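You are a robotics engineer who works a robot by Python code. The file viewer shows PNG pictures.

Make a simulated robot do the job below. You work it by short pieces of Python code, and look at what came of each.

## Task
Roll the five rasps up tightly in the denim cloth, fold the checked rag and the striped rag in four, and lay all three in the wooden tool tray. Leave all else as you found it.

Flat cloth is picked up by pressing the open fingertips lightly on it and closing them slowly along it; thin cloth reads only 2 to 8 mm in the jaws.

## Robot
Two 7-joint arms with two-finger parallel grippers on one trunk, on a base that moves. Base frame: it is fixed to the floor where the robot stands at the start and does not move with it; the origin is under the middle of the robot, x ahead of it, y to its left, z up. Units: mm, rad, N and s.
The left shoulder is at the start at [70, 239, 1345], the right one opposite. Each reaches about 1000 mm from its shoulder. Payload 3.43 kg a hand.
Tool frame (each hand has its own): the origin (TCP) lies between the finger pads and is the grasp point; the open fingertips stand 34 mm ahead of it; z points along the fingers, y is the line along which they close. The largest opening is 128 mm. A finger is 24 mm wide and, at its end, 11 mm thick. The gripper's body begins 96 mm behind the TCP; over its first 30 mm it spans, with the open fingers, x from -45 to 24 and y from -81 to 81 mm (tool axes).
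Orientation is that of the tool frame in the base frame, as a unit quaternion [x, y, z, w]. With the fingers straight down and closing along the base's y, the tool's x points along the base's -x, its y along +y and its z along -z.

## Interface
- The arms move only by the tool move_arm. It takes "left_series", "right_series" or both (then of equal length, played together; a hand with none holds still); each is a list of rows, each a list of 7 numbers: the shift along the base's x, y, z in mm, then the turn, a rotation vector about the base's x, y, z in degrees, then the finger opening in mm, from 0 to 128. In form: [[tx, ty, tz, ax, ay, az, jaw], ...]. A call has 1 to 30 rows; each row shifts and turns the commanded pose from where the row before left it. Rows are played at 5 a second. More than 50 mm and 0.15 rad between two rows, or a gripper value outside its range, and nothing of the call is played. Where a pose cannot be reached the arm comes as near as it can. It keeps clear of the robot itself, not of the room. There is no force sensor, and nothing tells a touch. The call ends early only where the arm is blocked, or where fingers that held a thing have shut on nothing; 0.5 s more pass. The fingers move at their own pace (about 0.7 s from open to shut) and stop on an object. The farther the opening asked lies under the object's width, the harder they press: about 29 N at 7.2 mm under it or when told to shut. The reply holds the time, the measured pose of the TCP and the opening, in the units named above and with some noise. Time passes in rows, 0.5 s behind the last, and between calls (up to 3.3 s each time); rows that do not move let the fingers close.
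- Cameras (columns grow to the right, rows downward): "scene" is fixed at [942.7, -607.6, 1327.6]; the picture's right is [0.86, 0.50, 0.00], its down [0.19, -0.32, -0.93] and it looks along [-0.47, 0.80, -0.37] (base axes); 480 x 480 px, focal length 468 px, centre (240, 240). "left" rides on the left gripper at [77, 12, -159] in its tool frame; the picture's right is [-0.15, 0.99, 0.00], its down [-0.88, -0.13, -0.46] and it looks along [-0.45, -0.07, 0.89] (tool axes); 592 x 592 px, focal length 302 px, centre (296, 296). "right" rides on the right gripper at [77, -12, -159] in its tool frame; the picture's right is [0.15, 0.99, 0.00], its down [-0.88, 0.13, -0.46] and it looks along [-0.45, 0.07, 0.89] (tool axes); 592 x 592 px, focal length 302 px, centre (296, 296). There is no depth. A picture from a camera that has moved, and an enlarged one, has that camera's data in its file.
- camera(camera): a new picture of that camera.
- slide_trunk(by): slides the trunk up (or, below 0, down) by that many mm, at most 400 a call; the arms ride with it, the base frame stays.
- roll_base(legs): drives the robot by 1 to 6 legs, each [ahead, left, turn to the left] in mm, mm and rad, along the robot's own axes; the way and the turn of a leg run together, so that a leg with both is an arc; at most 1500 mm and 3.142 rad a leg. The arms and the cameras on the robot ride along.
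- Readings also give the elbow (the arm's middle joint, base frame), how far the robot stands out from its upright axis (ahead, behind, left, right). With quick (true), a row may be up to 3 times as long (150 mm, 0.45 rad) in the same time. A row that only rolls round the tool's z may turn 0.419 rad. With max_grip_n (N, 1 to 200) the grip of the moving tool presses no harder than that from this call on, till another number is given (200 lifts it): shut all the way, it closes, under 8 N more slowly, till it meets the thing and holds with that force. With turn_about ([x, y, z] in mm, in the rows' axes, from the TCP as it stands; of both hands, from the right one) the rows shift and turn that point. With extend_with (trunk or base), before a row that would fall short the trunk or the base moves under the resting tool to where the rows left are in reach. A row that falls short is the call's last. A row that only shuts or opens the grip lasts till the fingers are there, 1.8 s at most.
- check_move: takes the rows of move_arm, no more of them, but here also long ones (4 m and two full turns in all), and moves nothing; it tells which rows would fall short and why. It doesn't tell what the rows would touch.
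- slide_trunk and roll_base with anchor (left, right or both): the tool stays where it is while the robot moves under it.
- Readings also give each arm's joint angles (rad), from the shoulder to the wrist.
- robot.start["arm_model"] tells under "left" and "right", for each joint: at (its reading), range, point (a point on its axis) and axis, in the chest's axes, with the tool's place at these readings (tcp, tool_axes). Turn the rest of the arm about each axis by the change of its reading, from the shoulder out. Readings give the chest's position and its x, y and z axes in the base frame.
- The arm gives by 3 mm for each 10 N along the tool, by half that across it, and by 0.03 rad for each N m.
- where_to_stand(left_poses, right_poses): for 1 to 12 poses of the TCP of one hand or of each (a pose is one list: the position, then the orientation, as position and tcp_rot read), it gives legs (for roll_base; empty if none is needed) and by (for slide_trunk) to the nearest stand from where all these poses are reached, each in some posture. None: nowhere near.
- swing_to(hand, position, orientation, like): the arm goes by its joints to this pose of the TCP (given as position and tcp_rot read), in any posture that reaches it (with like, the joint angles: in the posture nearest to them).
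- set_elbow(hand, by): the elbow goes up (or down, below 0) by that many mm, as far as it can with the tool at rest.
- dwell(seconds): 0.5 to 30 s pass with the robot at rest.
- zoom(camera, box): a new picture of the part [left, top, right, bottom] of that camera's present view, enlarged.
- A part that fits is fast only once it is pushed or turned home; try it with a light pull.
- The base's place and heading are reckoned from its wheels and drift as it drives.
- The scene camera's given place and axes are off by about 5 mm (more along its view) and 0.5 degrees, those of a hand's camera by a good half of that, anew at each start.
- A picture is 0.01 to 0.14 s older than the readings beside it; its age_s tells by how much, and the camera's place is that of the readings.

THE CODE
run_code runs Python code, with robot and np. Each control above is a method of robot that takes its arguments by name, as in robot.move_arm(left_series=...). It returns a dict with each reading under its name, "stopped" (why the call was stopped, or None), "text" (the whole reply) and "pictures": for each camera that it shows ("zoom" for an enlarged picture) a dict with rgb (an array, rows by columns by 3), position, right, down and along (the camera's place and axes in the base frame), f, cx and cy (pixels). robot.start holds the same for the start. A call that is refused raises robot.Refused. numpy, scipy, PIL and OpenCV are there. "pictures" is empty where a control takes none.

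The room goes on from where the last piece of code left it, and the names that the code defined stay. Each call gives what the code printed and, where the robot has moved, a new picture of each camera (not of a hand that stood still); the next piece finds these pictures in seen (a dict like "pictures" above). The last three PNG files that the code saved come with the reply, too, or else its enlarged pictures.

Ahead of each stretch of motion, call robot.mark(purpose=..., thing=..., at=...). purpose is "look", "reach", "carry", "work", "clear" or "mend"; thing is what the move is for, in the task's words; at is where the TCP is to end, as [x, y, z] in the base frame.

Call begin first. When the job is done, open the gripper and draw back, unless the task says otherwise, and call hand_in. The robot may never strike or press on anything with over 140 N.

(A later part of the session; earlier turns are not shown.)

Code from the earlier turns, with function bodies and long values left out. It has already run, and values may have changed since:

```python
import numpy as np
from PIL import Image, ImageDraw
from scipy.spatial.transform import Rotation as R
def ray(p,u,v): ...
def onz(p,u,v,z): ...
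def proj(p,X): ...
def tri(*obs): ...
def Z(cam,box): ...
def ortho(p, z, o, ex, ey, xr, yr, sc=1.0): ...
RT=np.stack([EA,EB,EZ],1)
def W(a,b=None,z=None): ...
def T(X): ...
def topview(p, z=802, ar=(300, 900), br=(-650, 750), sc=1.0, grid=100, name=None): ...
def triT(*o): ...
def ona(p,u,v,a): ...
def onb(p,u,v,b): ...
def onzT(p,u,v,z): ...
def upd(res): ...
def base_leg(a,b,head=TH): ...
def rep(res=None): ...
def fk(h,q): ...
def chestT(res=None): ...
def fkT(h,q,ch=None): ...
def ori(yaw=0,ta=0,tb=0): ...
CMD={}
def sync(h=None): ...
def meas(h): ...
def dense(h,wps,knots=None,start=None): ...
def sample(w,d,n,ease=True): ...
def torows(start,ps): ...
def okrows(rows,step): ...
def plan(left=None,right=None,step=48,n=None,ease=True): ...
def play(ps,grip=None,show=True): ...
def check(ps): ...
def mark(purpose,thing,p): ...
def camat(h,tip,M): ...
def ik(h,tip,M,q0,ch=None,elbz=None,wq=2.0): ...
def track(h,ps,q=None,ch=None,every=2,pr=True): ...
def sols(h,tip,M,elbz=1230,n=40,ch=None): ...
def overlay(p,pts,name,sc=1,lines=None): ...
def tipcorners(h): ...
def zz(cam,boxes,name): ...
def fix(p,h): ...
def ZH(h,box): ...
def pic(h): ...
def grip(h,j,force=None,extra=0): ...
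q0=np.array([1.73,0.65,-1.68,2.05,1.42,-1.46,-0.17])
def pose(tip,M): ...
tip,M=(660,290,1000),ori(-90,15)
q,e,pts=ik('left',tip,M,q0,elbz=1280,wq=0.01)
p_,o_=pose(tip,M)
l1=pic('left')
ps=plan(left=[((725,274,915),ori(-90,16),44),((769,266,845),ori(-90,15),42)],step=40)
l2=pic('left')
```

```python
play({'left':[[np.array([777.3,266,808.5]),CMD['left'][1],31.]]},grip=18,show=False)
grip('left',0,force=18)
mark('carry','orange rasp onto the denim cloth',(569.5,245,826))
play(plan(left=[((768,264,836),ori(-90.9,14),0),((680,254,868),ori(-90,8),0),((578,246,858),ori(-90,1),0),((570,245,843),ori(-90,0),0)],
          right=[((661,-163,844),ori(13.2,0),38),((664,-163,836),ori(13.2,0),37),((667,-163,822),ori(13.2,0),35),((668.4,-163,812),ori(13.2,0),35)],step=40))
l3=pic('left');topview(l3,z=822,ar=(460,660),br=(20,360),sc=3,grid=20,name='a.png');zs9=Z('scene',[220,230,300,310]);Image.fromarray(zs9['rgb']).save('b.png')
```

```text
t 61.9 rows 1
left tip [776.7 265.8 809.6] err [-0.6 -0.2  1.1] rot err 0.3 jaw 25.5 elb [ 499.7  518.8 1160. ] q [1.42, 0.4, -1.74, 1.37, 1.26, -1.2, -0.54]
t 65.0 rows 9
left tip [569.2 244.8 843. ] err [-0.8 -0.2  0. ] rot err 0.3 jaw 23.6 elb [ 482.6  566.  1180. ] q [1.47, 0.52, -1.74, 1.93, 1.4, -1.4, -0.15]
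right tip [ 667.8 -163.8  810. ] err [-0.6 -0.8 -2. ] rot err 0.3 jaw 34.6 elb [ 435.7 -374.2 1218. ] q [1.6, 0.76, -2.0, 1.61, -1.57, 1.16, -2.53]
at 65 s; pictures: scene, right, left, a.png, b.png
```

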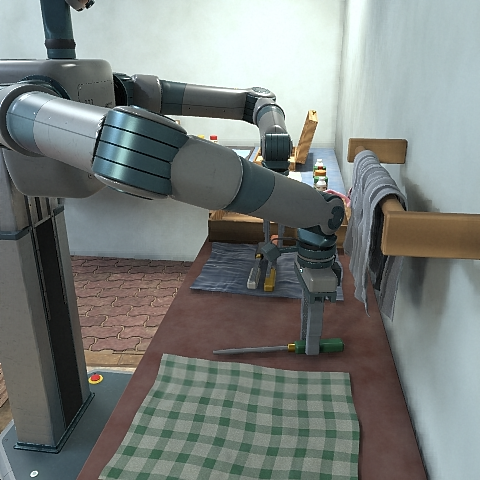

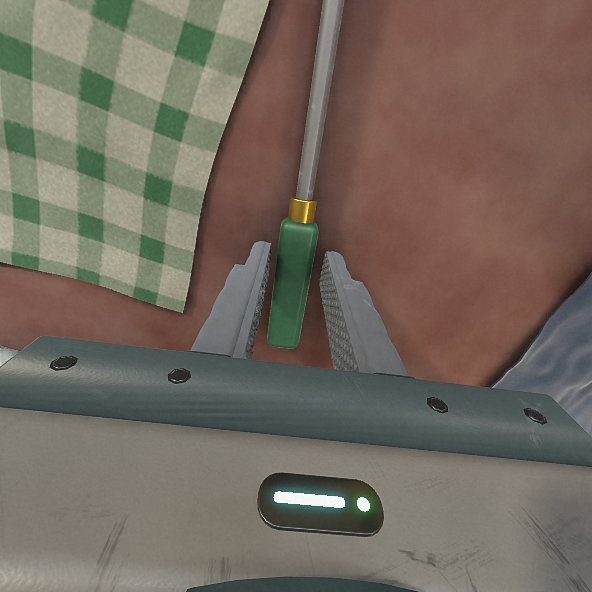

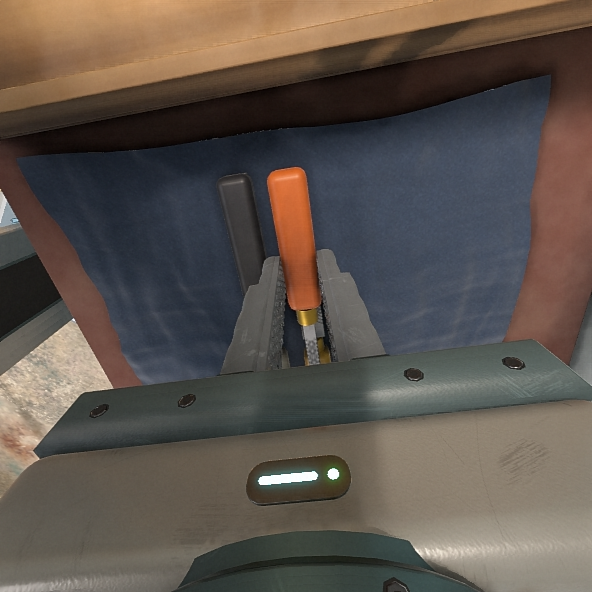

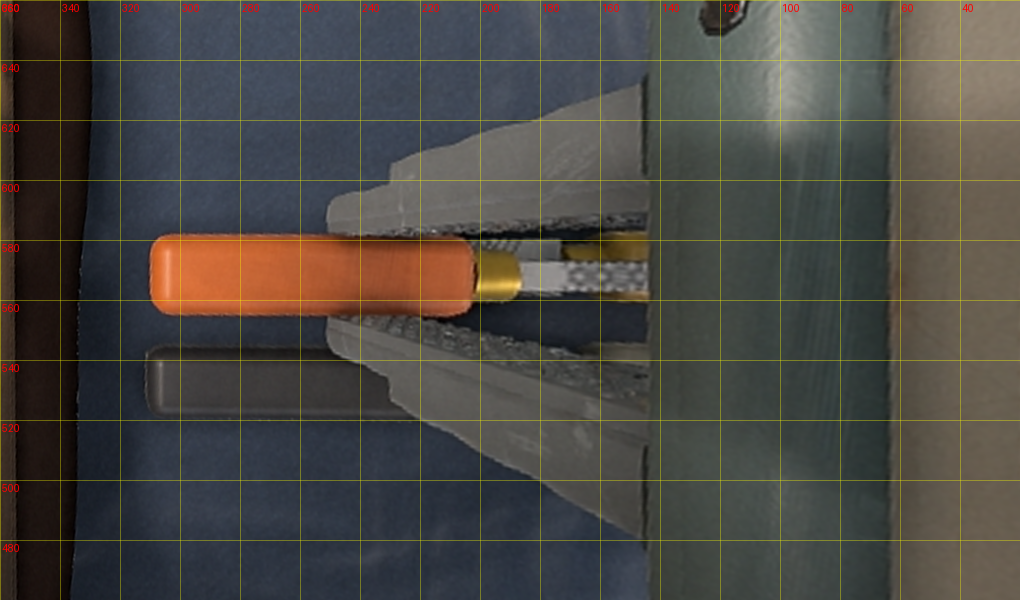

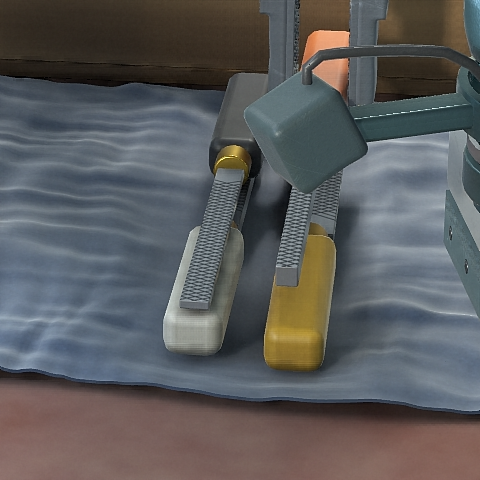

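```python
play(plan(left=[((571.3,245,826),ori(-89.6,0),0)],step=7))
mark('clear','orange rasp',(571,245,860))
grip('left',29,force=200)
mark('reach','denim cloth, near edge',(415,295,850))
play(plan(left=[((571,246,856),ori(-90,0),29),((510,272,880),ori(-90,0),36),((420,296,865),ori(-90,0),40)],step=40))
mark('reach','green rasp',(668,-163,811))
grip('right',0,force=18)
mark('carry','green rasp onto the denim cloth',(551,126,834))
play(plan(right=[((664,-158,842),ori(11,0),0),((605,-10,876),ori(-42,0),0),((553,120,868),ori(-89,0),0),((551,126,850),ori(-90,0),0)]))
r13=pic('right');topview(r13,z=830,ar=(460,660),br=(20,360),sc=3,grid=20,name='a.png');zs9=Z('scene',[220,230,300,310]);Image.fromarray(zs9['rgb']).save('b.png')
```

```text
t 66.2 rows 4
left tip [570.4 245.3 825.8] err [-0.9  0.3 -0.2] rot err 0.3 jaw 23.6 elb [ 483.1  564.7 1169. ] q [1.45, 0.52, -1.76, 1.91, 1.38, -1.38, -0.15]
t 66.8 rows 1
left tip [570.4 244.6 825.9] err [-0.9 -0.4 -0.1] rot err 0.4 jaw 29.3 elb [ 482.7  563.8 1169. ] q [1.45, 0.52, -1.76, 1.91, 1.38, -1.38, -0.15]
t 68.9 rows 8
left tip [419.5 296.3 865.3] err [-0.5  0.3  0.3] rot err 0.5 jaw 38.4 elb [ 445.   629.3 1183. ] q [1.47, 0.7, -1.78, 2.44, 1.31, -1.46, 0.18]
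t 69.7 rows 1
right tip [ 667.6 -163.3  810.8] err [-0.8 -0.3 -1.2] rot err 0.3 jaw 23.6 elb [ 435.7 -374.2 1219. ] q [1.59, 0.76, -2.0, 1.61, -1.57, 1.16, -2.53]
t 74.0 rows 15
right tip [550.5 125.5 848.7] err [-0.5 -0.5 -1.3] rot err 0.3 jaw 23.6 elb [ 523.1 -192.8 1238. ] q [1.62, 0.29, -1.94, 1.88, -1.63, 1.22, 0.03]
at 74 s; pictures: scene, right, left, a.png, b.png
```

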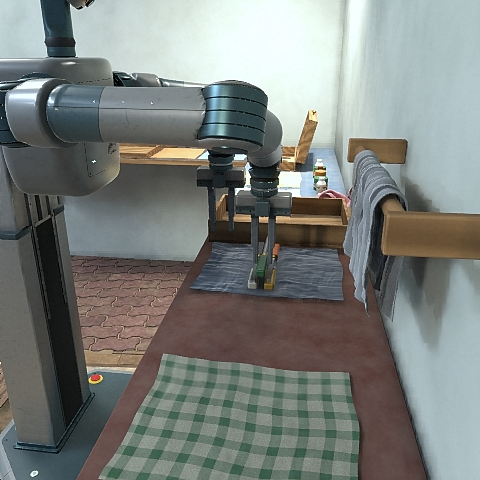

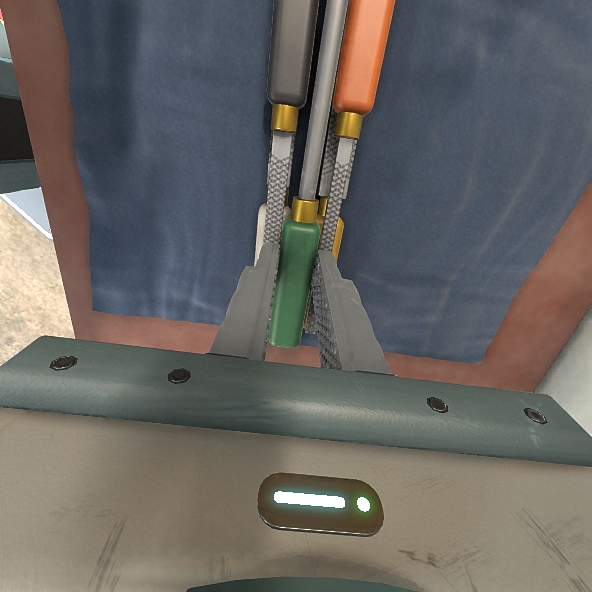

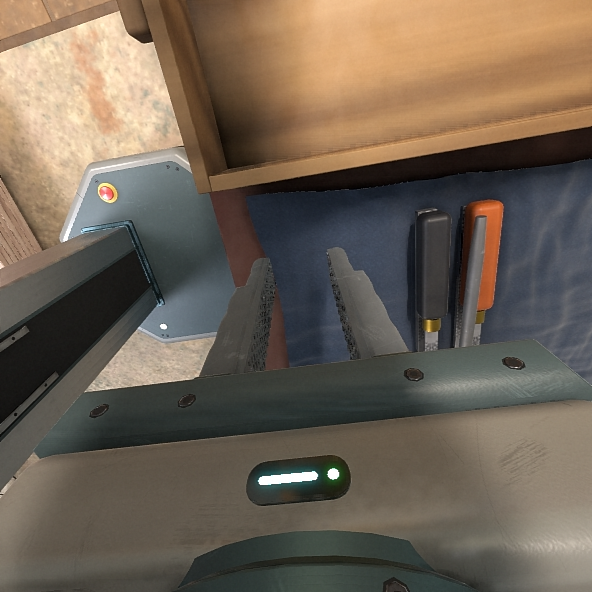

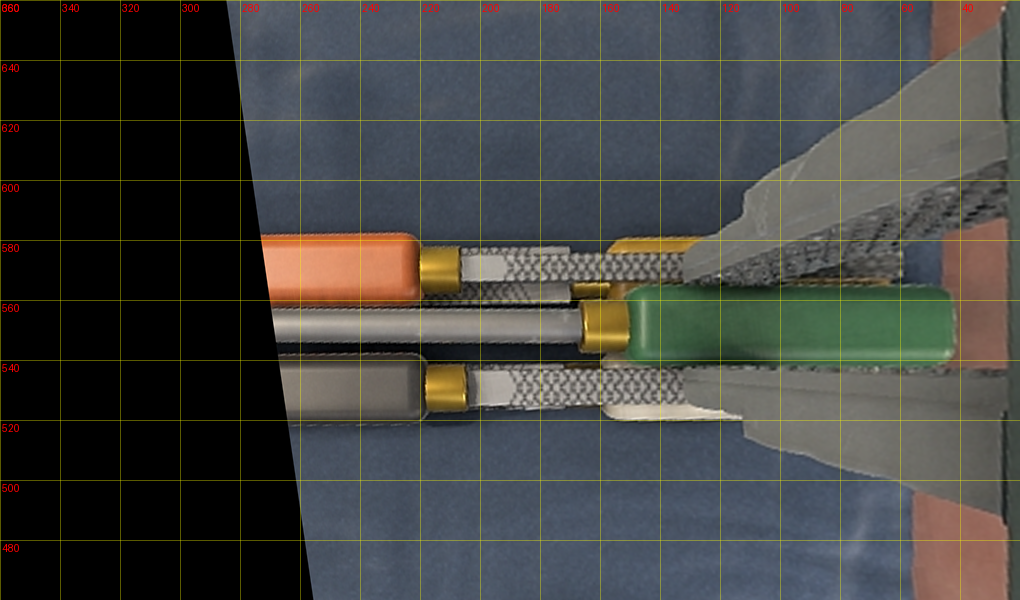

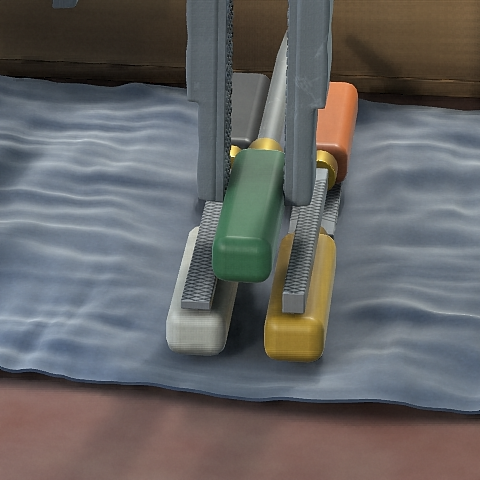

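```python
play(plan(right=[((551.5,126,837.5),ori(-90.2,0),0)],step=6))
mark('clear','green rasp',(551,126,870))
grip('right',31,force=200)
mark('reach','denim cloth, near edge',(420,90,850))
play(plan(right=[((551,125,862),ori(-90,0),31),((500,105,880),ori(-90,0),36),((422,88,860),ori(-90,0),40)],step=40))
r14=pic('right');topview(r14,z=803,ar=(340,640),br=(-20,380),sc=2.5,grid=20,name='a.png')
l4=pic('left');topview(l4,z=803,ar=(340,640),br=(-20,380),sc=2.5,grid=20,name='c.png')
zs9=Z('scene',[180,210,320,350]);Image.fromarray(zs9['rgb']).save('b.png')
```

```text
t 75.0 rows 3
right tip [551.1 125.3 836.3] err [-0.4 -0.7 -1.2] rot err 0.2 jaw 23.6 elb [ 522.5 -191.5 1230. ] q [1.61, 0.29, -1.95, 1.87, -1.65, 1.21, 0.03]
t 75.6 rows 1
right tip [550.8 126.  836.3] err [-0.7  0.  -1.2] rot err 0.4 jaw 31.5 elb [ 523.7 -188.7 1230. ] q [1.61, 0.28, -1.95, 1.86, -1.65, 1.21, 0.03]
t 77.5 rows 7
right tip [422.1  87.2 858.7] err [ 0.1 -0.8 -1.3] rot err 0.3 jaw 39.9 elb [ 517.  -215.2 1246. ] q [1.65, 0.34, -1.98, 2.31, -1.78, 1.25, 0.42]
at 77 s; pictures: scene, right, a.png, c.png, b.png
```

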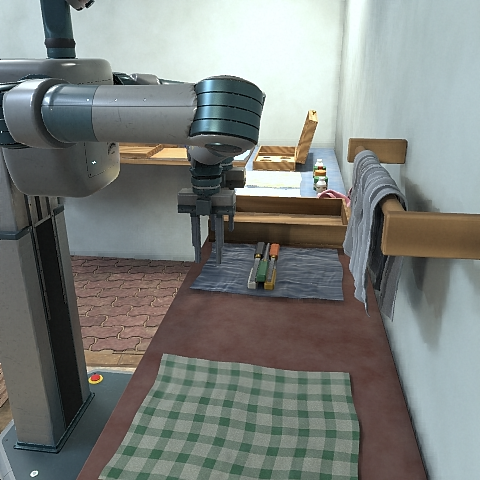

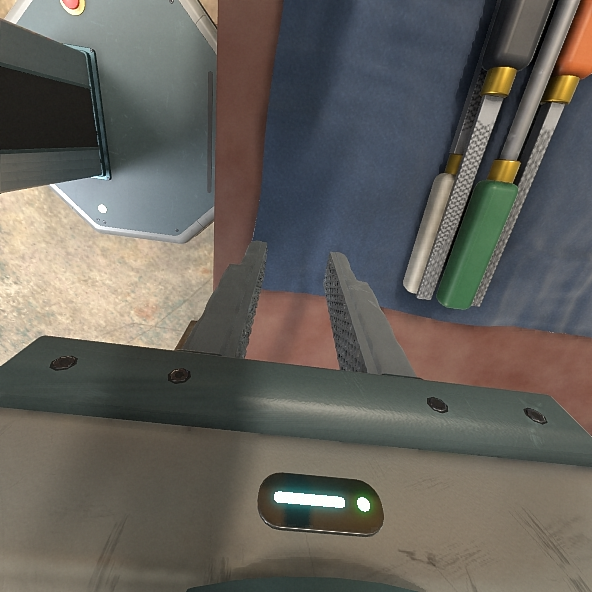

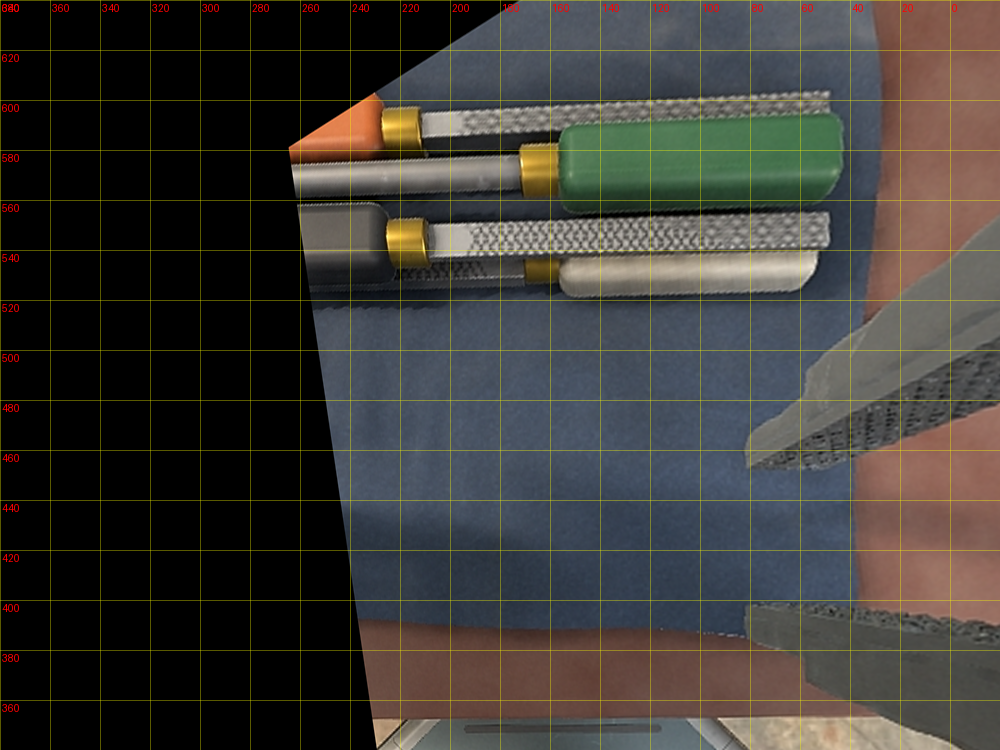

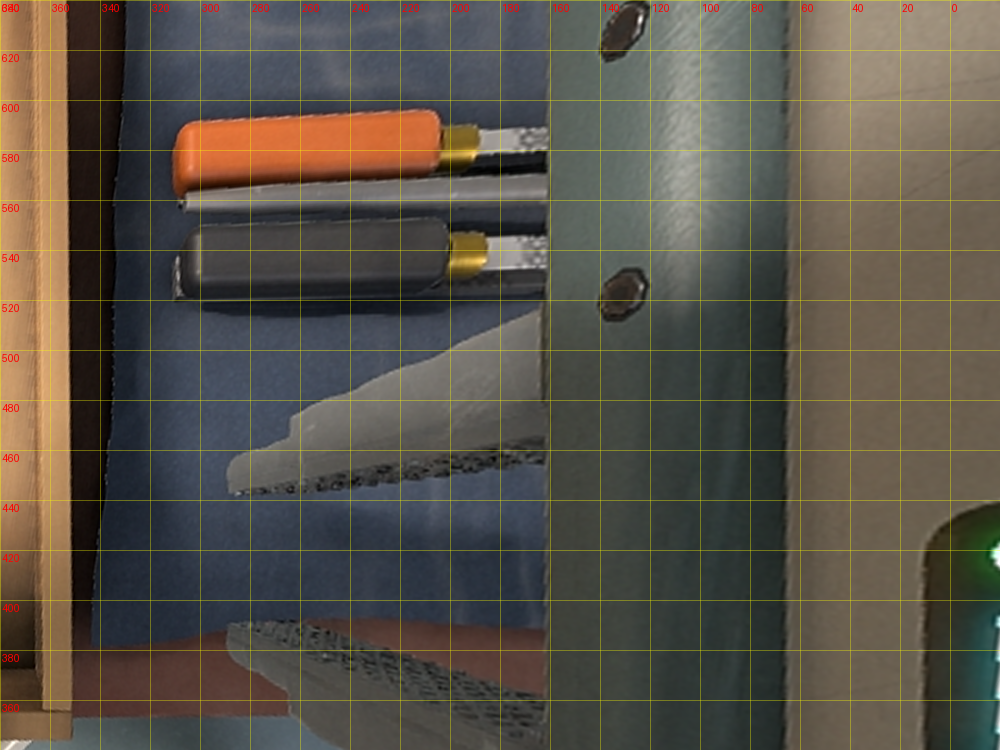

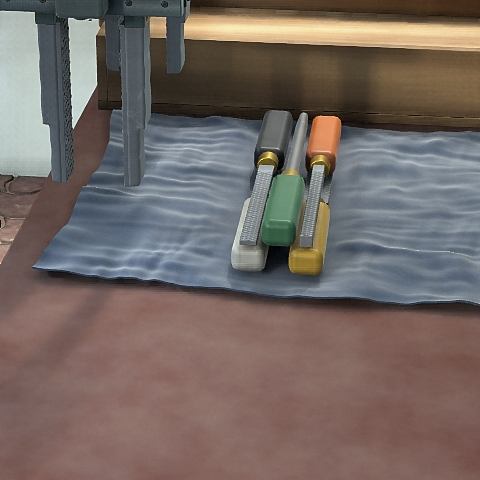

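```python
BIAS={'left':np.array([0.5,0,0.]),'right':np.array([0.2,0.9,1.2])}
def both(wl,wr=None,**kw):
    return plan(left=[(np.array(p)+BIAS['left'],M,j) for p,M,j in wl] if wl else None,right=[(np.array(p)+BIAS['right'],M,j) for p,M,j in wr] if wr else None,**kw)
V=ori(-90,0)
mark('reach','denim cloth, near edge',(418,190,801))
play(both([((419,284,815),V,38),((419,284,801),V,38)],[((417,96,815),V,38),((417,96,801),V,38)],step=20),grip=200)
```

```text
t 78.8 rows 5
left tip [418.7 284.5 802.1] err [-0.8  0.5  1.1] rot err 0.4 jaw 38.4 elb [ 447.4  614.2 1136. ] q [1.35, 0.65, -1.84, 2.37, 1.15, -1.43, 0.19]
right tip [416.6  96.3 801.8] err [-0.6 -0.6 -0.4] rot err 0.2 jaw 39.9 elb [ 520.8 -198.4 1199. ] q [1.55, 0.3, -2.04, 2.25, -1.91, 1.22, 0.45]
at 79 s; pictures: scene, right, left
```

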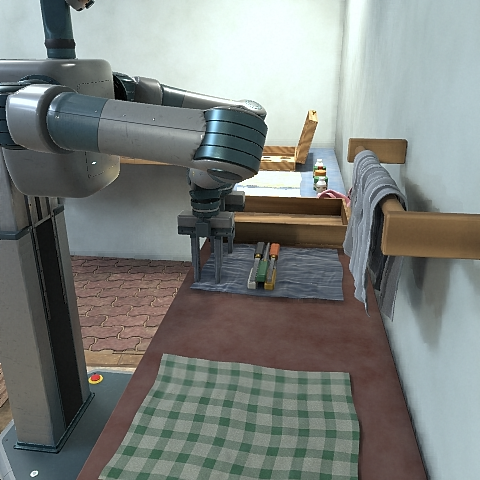

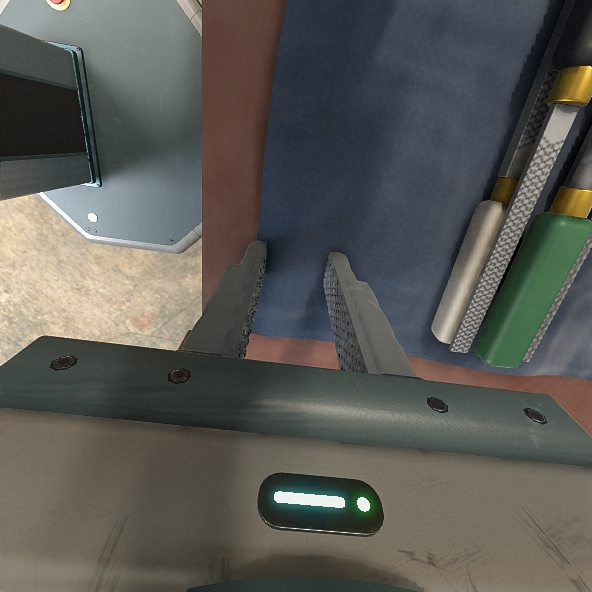

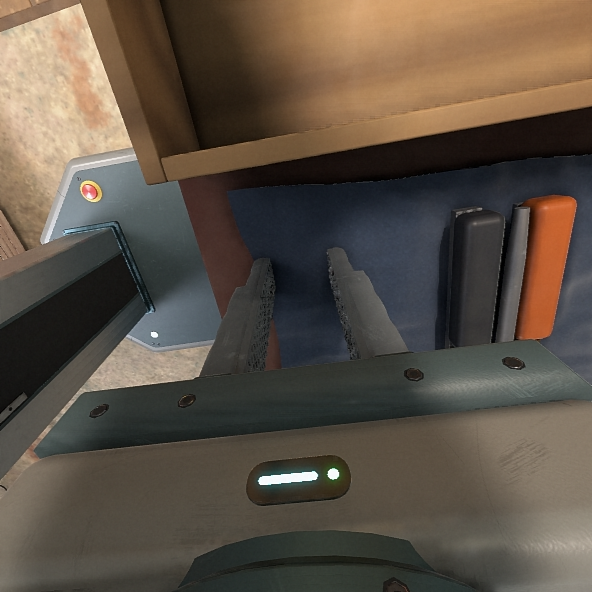

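```python
def pinch(hs,shift,dz=-1.0,n=8,j0=None):
    "close slowly; shift[h]: unit vector toward the finger that should stay put"
    ps={}
    for h in hs:
        p,M,j=CMD[h];j=j0 or j;L=[]
        for i in range(1,n+1):
            ji=j+(4-j)*i/n
            L.append([p+np.array(shift[h])*(j-ji)/2+[0,0,dz],M,ji if i<n else 0.])
        L.append(L[-1]);ps[h]=L
    return play(ps)
mark('work','denim cloth: pinch the near edge',(435,190,801))
pinch(['left','right'],{'left':(1,0,0),'right':(1,0,0)})
zs9=Z('scene',[180,210,320,350]);za_=Z('left',[220,170,380,330]);zb_=Z('right',[220,170,380,330])
```

```text
t 80.9 rows 9
left tip [435.3 283.5 802.4] err [-1.2 -0.5  2.4] rot err 0.3 jaw 2.3 elb [ 447.4  614.2 1140. ] q [1.36, 0.65, -1.83, 2.31, 1.18, -1.41, 0.13]
right tip [433.8  96.2 801.6] err [-0.4 -0.7  0.4] rot err 0.2 jaw 8.7 elb [ 519.4 -204.3 1202. ] q [1.55, 0.32, -2.04, 2.2, -1.88, 1.21, 0.39]
at 81 s; pictures: scene, right, left, 125_zoom.png, 126_zoom.png, 127_zoom.png
```

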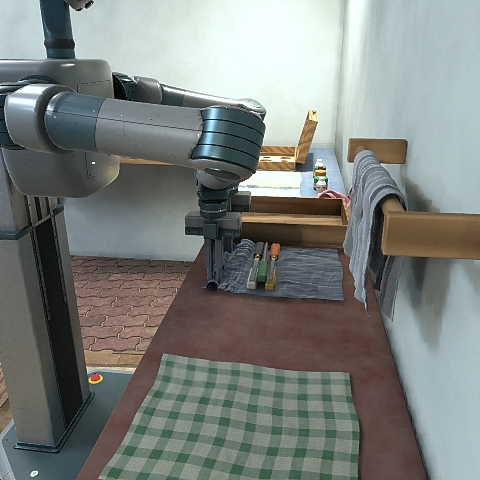

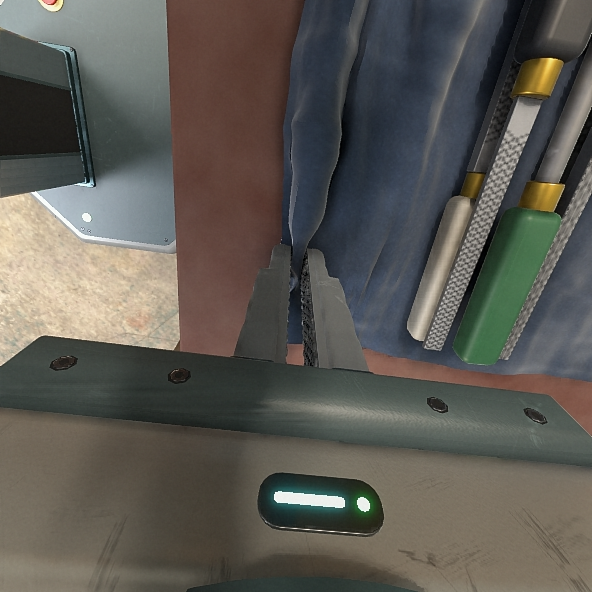

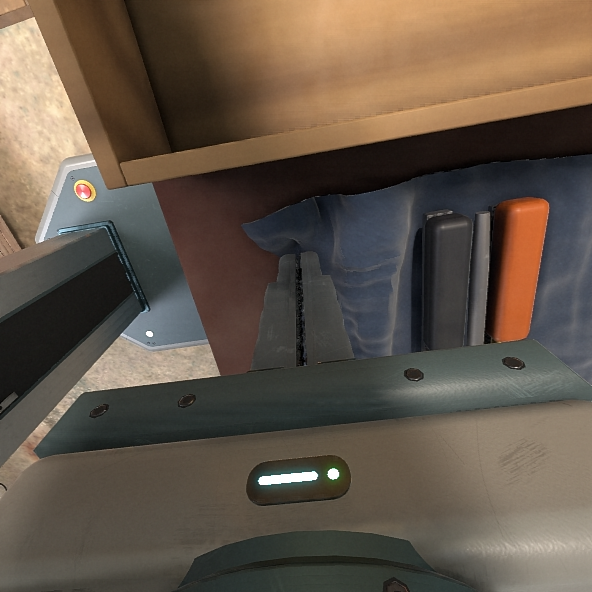

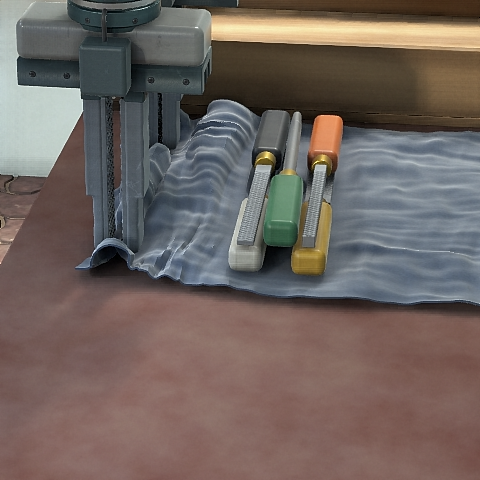

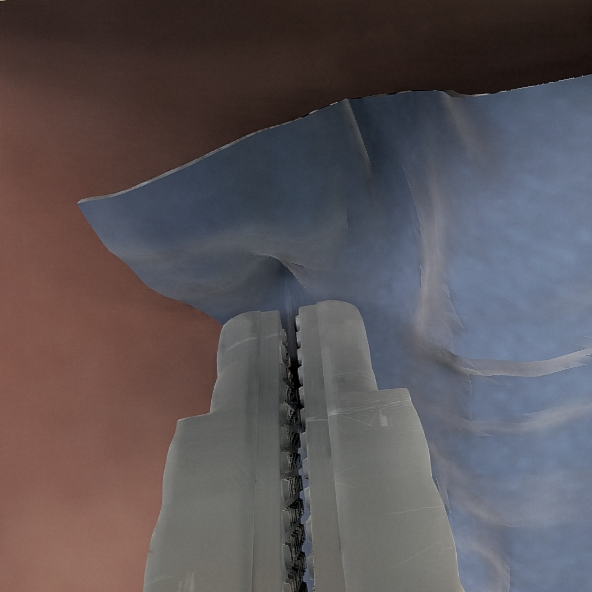

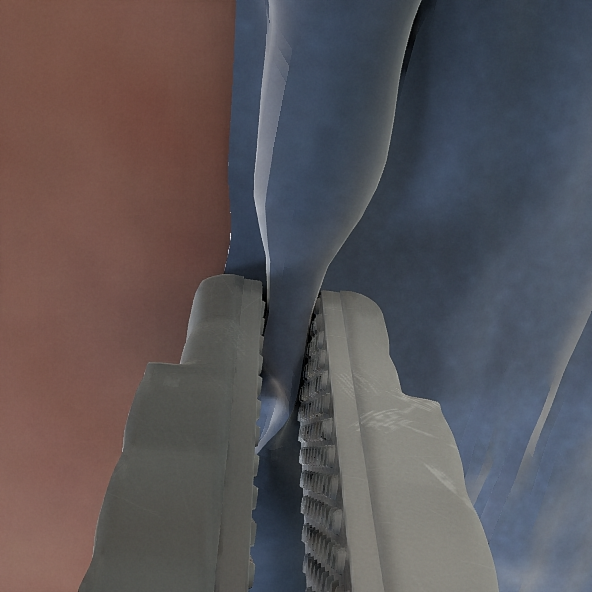

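```python
mark('work','denim cloth: near flap over the rasps',(570,190,850))
play(both([((438,284,815),V,0),((452,284,848),V,0)],[((437,96,815),V,0),((452,96,845),V,0)],step=16))
zs9=Z('scene',[180,190,320,330]);za_=Z('left',[200,150,400,350])
```

```text
t 82.5 rows 5
left tip [452.2 284.3 847.9] err [-0.3  0.3 -0.1] rot err 0.4 jaw 2.3 elb [ 452.5  618.6 1173. ] q [1.47, 0.66, -1.77, 2.33, 1.32, -1.43, 0.1]
right tip [452.2  96.3 845. ] err [-0.  -0.6 -1.2] rot err 0.2 jaw 8.7 elb [ 517.2 -212.1 1239. ] q [1.66, 0.34, -1.98, 2.21, -1.74, 1.22, 0.33]
at 83 s; pictures: scene, right, left, 130_zoom.png, 131_zoom.png
```

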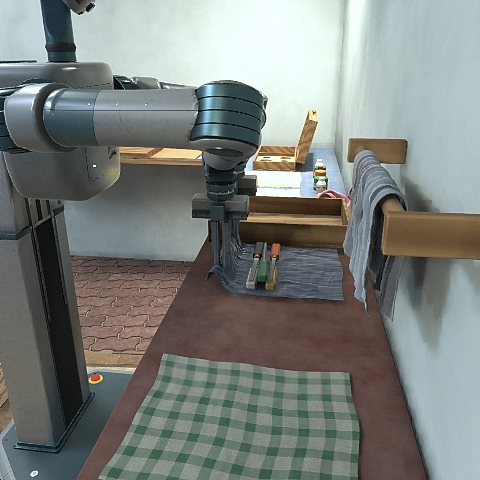

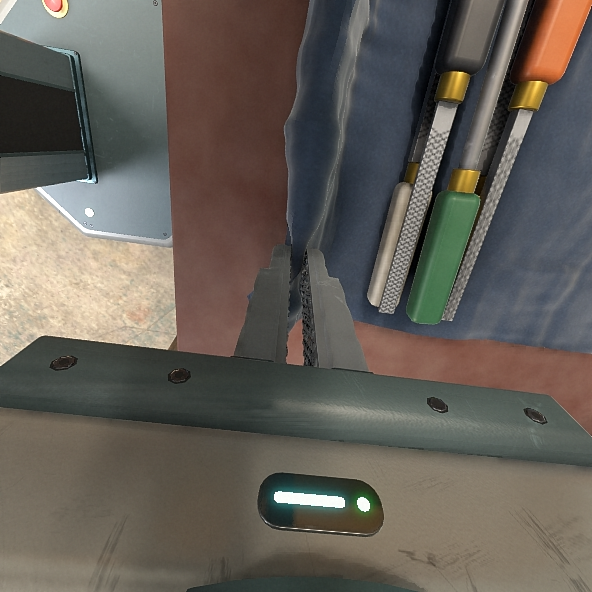

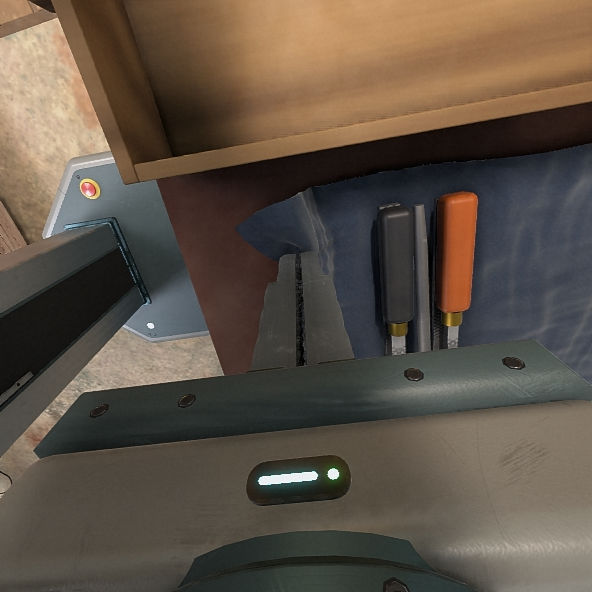

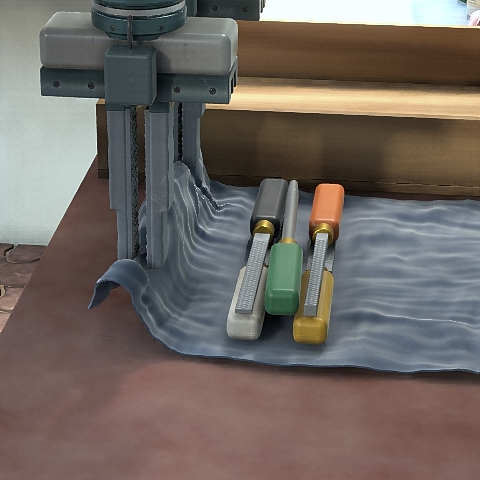

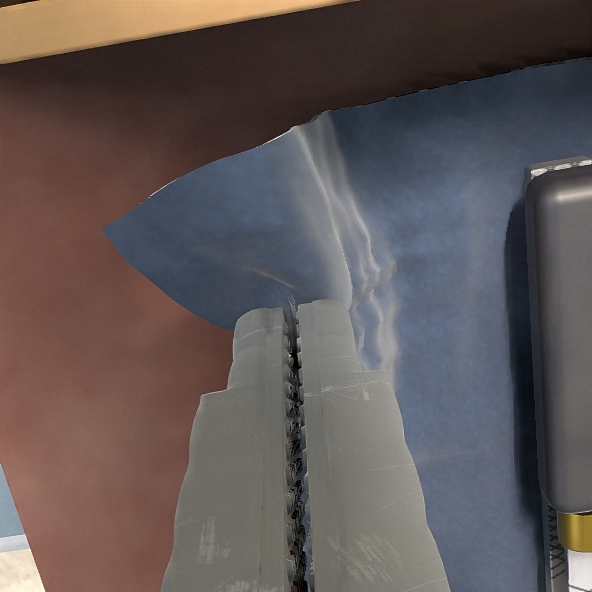

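```python
wl=[((478,283,882),ori(-90,-8),0),((520,282,897),ori(-90,-20),0),((562,282,880),ori(-90,-32),0),((588,282,853),ori(-90,-38),0)]
wr=[((476,97,870),ori(-90,-8),0),((514,98,885),ori(-90,-20),0),((552,98,876),ori(-90,-32),0),((574,98,858),ori(-90,-38),0)]
ps=both(wl,wr,step=24);check(ps)
track('right',ps['right'],every=4);track('left',ps['left'],every=4);
```

```text
10 rows: every row is in reach
0 [457.3  97.1 852.8] e 0.0 [1.66, 0.34, -1.97, 2.17, -1.68, 1.21, 0.26] elb [ 517.7 -215.  1242. ] wr [ 465.7   97.2 1122.7]
4 [512.2  98.9 886.1] e 0.0 [1.62, 0.35, -1.85, 1.76, -1.23, 1.38, -0.24] elb [ 517.8 -216.9 1228. ] wr [ 601.8   98.9 1140.8]
8 [568.4  98.9 865. ] e 0.0 [1.49, 0.21, -1.81, 1.2, -1.03, 1.66, -0.62] elb [ 527.5 -157.3 1172.5] wr [ 728.9   98.9 1082.2]
9 [574.2  98.9 859.2] e 0.0 [1.47, 0.18, -1.82, 1.13, -1.02, 1.69, -0.66] elb [ 527.8 -147.1 1164.8] wr [ 740.5   98.9 1071.9]
0 [458.  283.8 857.3] e 0.0 [1.48, 0.67, -1.76, 2.28, 1.39, -1.43, 0.05] elb [ 453.6  617.6 1179.8] wr [ 466.2  283.8 1127.2]
4 [518.2 282.  896.9] e 0.0 [1.51, 0.59, -1.67, 1.84, 1.81, -1.57, -0.34] elb [ 472.4  589.3 1192.5] wr [ 607.7  282.  1151.7]
8 [581.6 282.  861.5] e 0.0 [1.42, 0.39, -1.68, 1.24, 1.97, -1.79, -0.71] elb [ 503.   510.4 1150.4] wr [ 741.9  282.  1078.8]
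9 [588.5 282.  853. ] e 0.0 [1.4, 0.36, -1.69, 1.16, 1.97, -1.81, -0.75] elb [ 505.8  497.5 1143.3] wr [ 754.7  282.  1065.8]
at 83 s; pictures: scene
```

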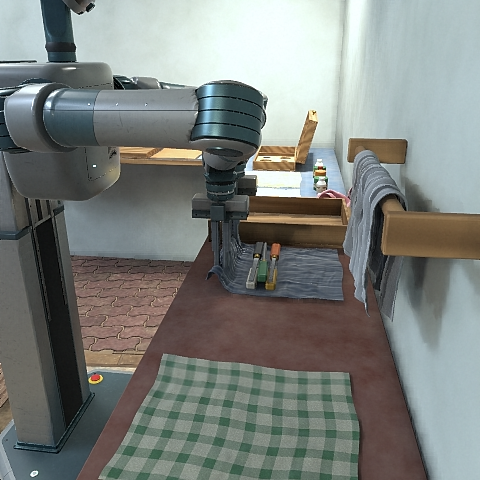

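```python
ps=both(wl,wr,step=18);play(ps)
zs9=Z('scene',[210,200,330,320]);za_=Z('left',[160,110,420,370]);zb_=Z('right',[160,110,420,370])
```

```text
t 85.8 rows 14
left tip [588.2 282.2 852.8] err [-0.3  0.2 -0.2] rot err 0.4 jaw 2.3 elb [ 504.5  501.6 1153. ] q [1.41, 0.36, -1.71, 1.19, 1.98, -1.78, -0.75]
right tip [574.2  98.1 858. ] err [-0.  -0.8 -1.2] rot err 0.2 jaw 8.7 elb [ 526.8 -150.  1175. ] q [1.47, 0.19, -1.84, 1.15, -1.01, 1.66, -0.65]
at 86 s; pictures: scene, right, left, 136_zoom.png, 137_zoom.png, 138_zoom.png
```

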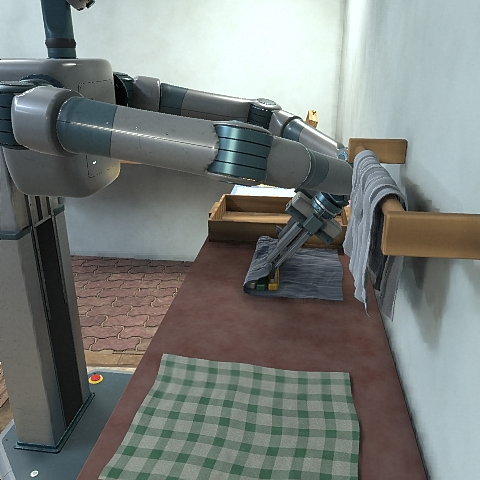

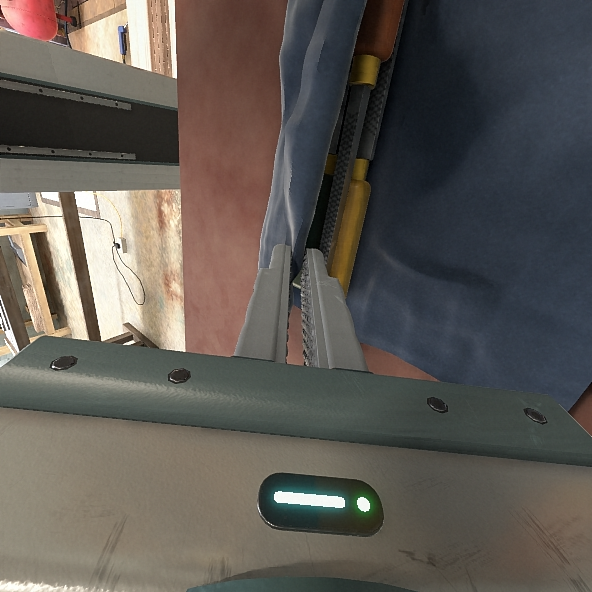

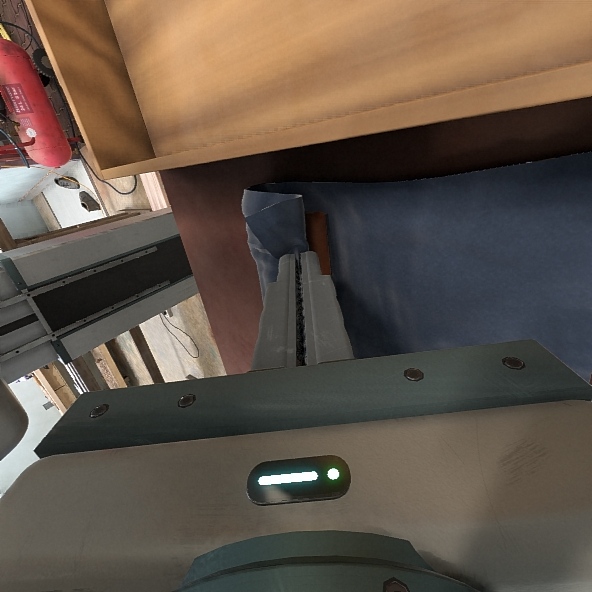

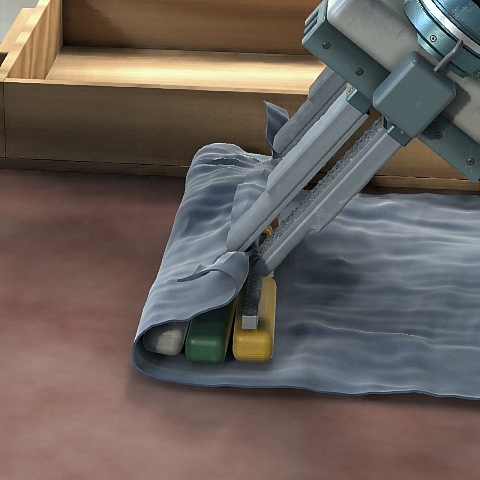

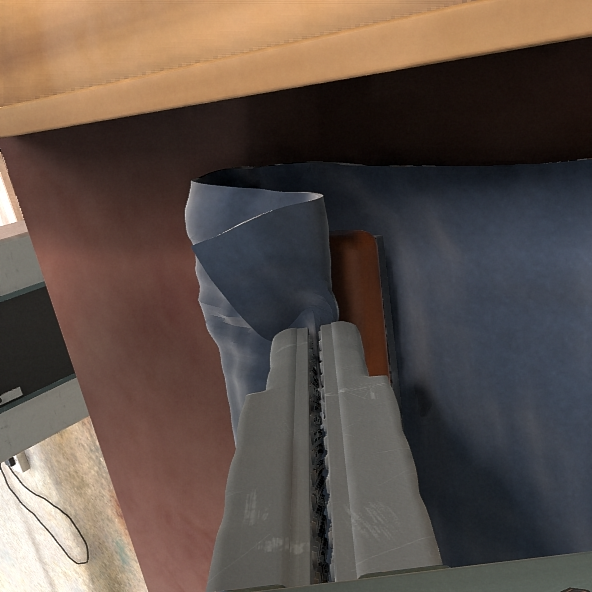

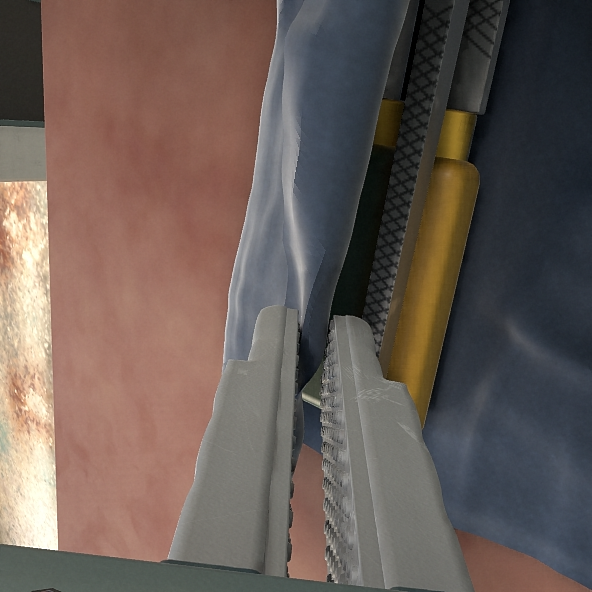

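```python
print([onb(zs9,u,v,59) for u,v in [(143,340),(186,345),(226,345),(233,345),(273,345),(250,322),(205,362),(255,360)]])
print('edge',[onb(zs9,u,v,36) for u,v in [(133,350),(145,328),(185,317),(225,302),(247,275),(235,252),(178,281),(145,374),(200,384)]])
lf=fix(za_,'left');print('left',[onb(lf,u,v,310) for u,v in [(332,232),(372,233),(385,237)]],[onzT(lf,u,v,820) for u,v in [(332,232),(372,233),(385,237)]])
zs10=Z('scene',[230,235,300,305])
```

```text
[array([520.9,  59. , 817.2]), array([546.5,  59. , 815.6]), array([570.2,  59. , 817.2]), array([574.3,  59. , 817.5]), array([597.8,  59. , 819.1]), array([583.9,  59. , 833.2]), array([558. ,  59. , 805.1]), array([587.5,  59. , 808.4])]
edge [array([517.8,  36. , 822.2]), array([524.8,  36. , 836.9]), array([547.8,  36. , 845.5]), array([570.6,  36. , 856.5]), array([582.7,  36. , 874.3]), array([575.6,  36. , 888.2]), array([543.5,  36. , 868.1]), array([524.9,  36. , 807. ]), array([557.1,  36. , 802.7])]
left [array([561.5, 310. , 802.1]), array([579.4, 310. , 803.1]), array([587.8, 310. , 808.1])] [array([575.2, 314.6, 820. ]), array([590.9, 314.3, 820. ]), array([595.6, 313.1, 820. ])]
at 87 s; pictures: 140_zoom.png
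```

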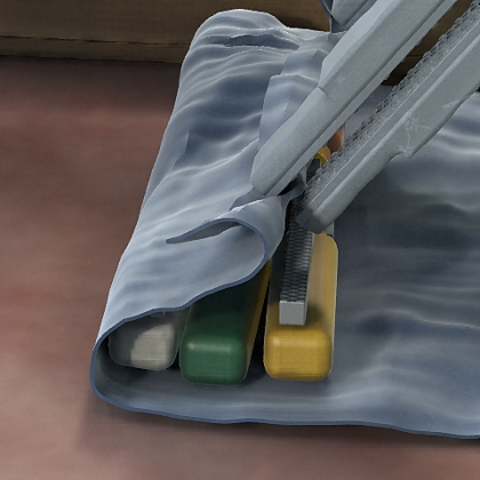

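```python
play(both([((602,282,843),ori(-90,-36),0),((608,282,833),ori(-90,-34),0)],[((588,98,848),ori(-90,-36),0),((599,98,838),ori(-90,-34),0)],step=7))
zs10=Z('scene',[230,235,300,305]);za_=Z('left',[200,150,380,330]);zb_=Z('right',[200,130,420,350])
```

```text
t 88.7 rows 7
left tip [608.4 282.7 833. ] err [-0.1  0.7 -0. ] rot err 0.2 jaw 2.3 elb [ 505.   494.9 1147. ] q [1.39, 0.35, -1.71, 1.14, 1.92, -1.74, -0.78]
right tip [599.4  98.2 838. ] err [ 0.2 -0.7 -1.2] rot err 0.1 jaw 8.7 elb [ 527.  -139.2 1168. ] q [1.46, 0.17, -1.85, 1.08, -1.06, 1.63, -0.7]
at 89 s; pictures: scene, right, left, 142_zoom.png, 143_zoom.png, 144_zoom.png
```

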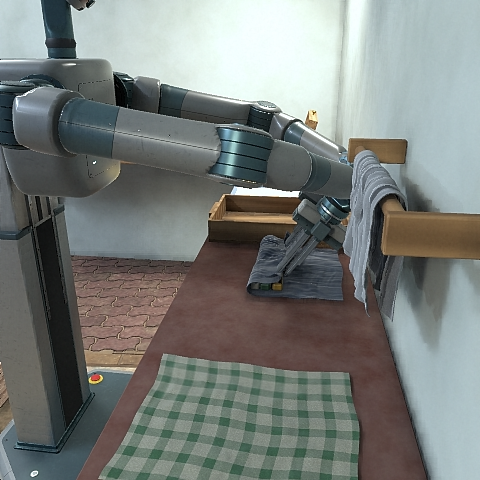

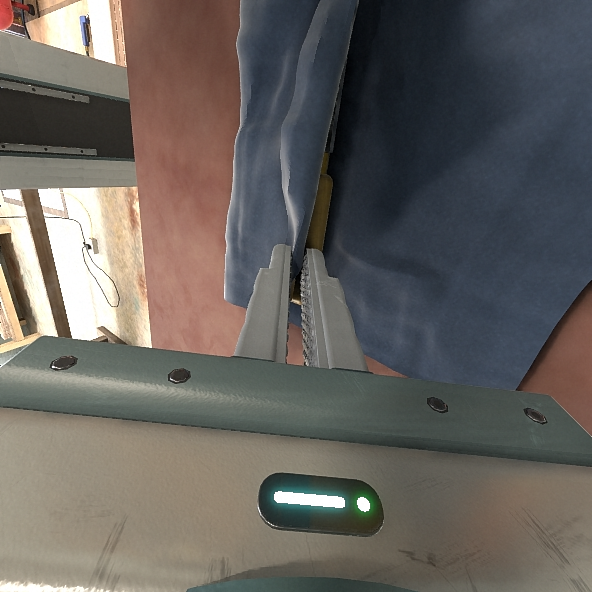

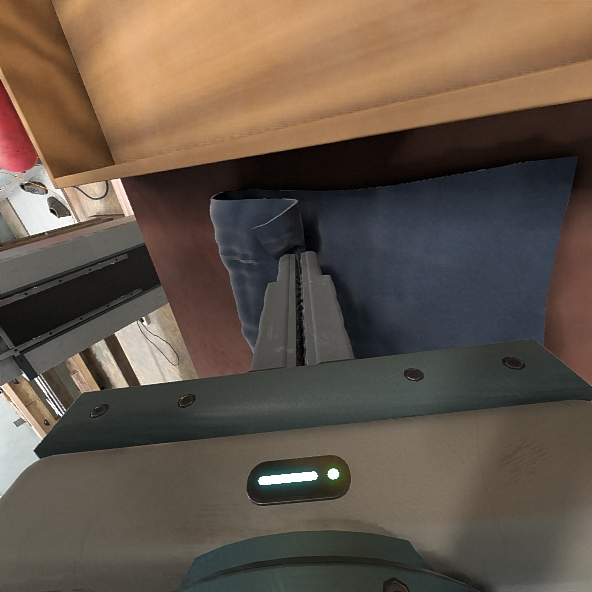

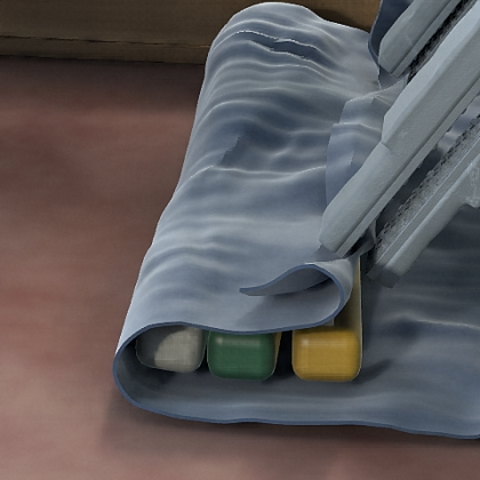

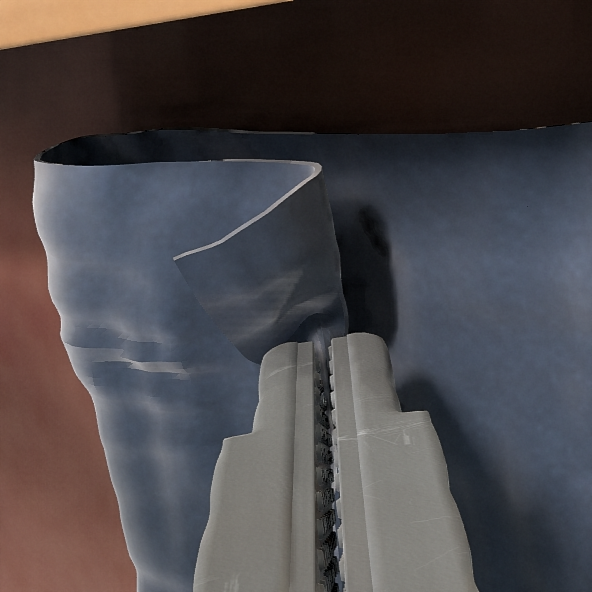

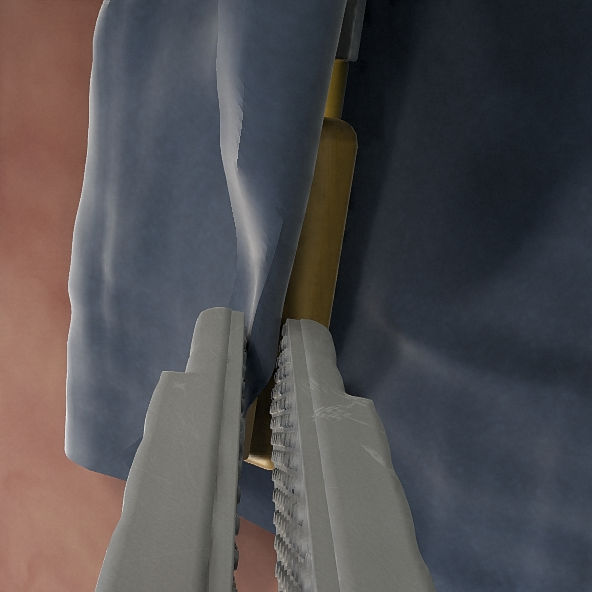

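```python
mark('clear','denim cloth, near flap',(640,190,870))
grip(['left','right'],26)
mark('reach','denim cloth, far edge',(722,190,850))
ps=both([((640,282,858),ori(-90,-20),30),((690,280,868),ori(-90,-4),38),((716,278,852),V,40)],[((634,98,860),ori(-90,-20),30),((688,95,868),ori(-90,-4),38),((716,92,852),V,40)],step=24);play(ps)
zs10=Z('scene',[225,225,315,315])
r15=pic('right');topview(r15,z=803,ar=(480,820),br=(-20,380),sc=2.2,grid=20,name='a.png')
l5=pic('left');topview(l5,z=803,ar=(480,820),br=(-20,380),sc=2.2,grid=20,name='c.png');Image.fromarray(zs10['rgb']).save('b.png')
```

```text
t 89.5 rows 1
left tip [608.8 282.8 832.7] err [ 0.3  0.8 -0.3] rot err 0.2 jaw 26.2 elb [ 505.9  494.6 1147. ] q [1.39, 0.35, -1.71, 1.14, 1.92, -1.74, -0.79]
right tip [599.8  98.3 837.8] err [ 0.6 -0.6 -1.4] rot err 0.3 jaw 25.5 elb [ 527.4 -138.3 1168. ] q [1.46, 0.16, -1.85, 1.07, -1.06, 1.63, -0.71]
t 91.7 rows 7
left tip [716.1 278.2 851.5] err [-0.4  0.2 -0.5] rot err 0.3 jaw 40.3 elb [ 498.8  532.2 1190. ] q [1.5, 0.44, -1.72, 1.41, 1.53, -1.38, -0.6]
right tip [716.5  91.6 851.3] err [ 0.3 -1.3 -1.9] rot err 0.2 jaw 40.7 elb [ 526.5 -171.5 1231. ] q [1.61, 0.24, -1.94, 1.32, -1.44, 1.24, -0.51]
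at 92 s; pictures: scene, right, left, a.png, c.png, b.png
```

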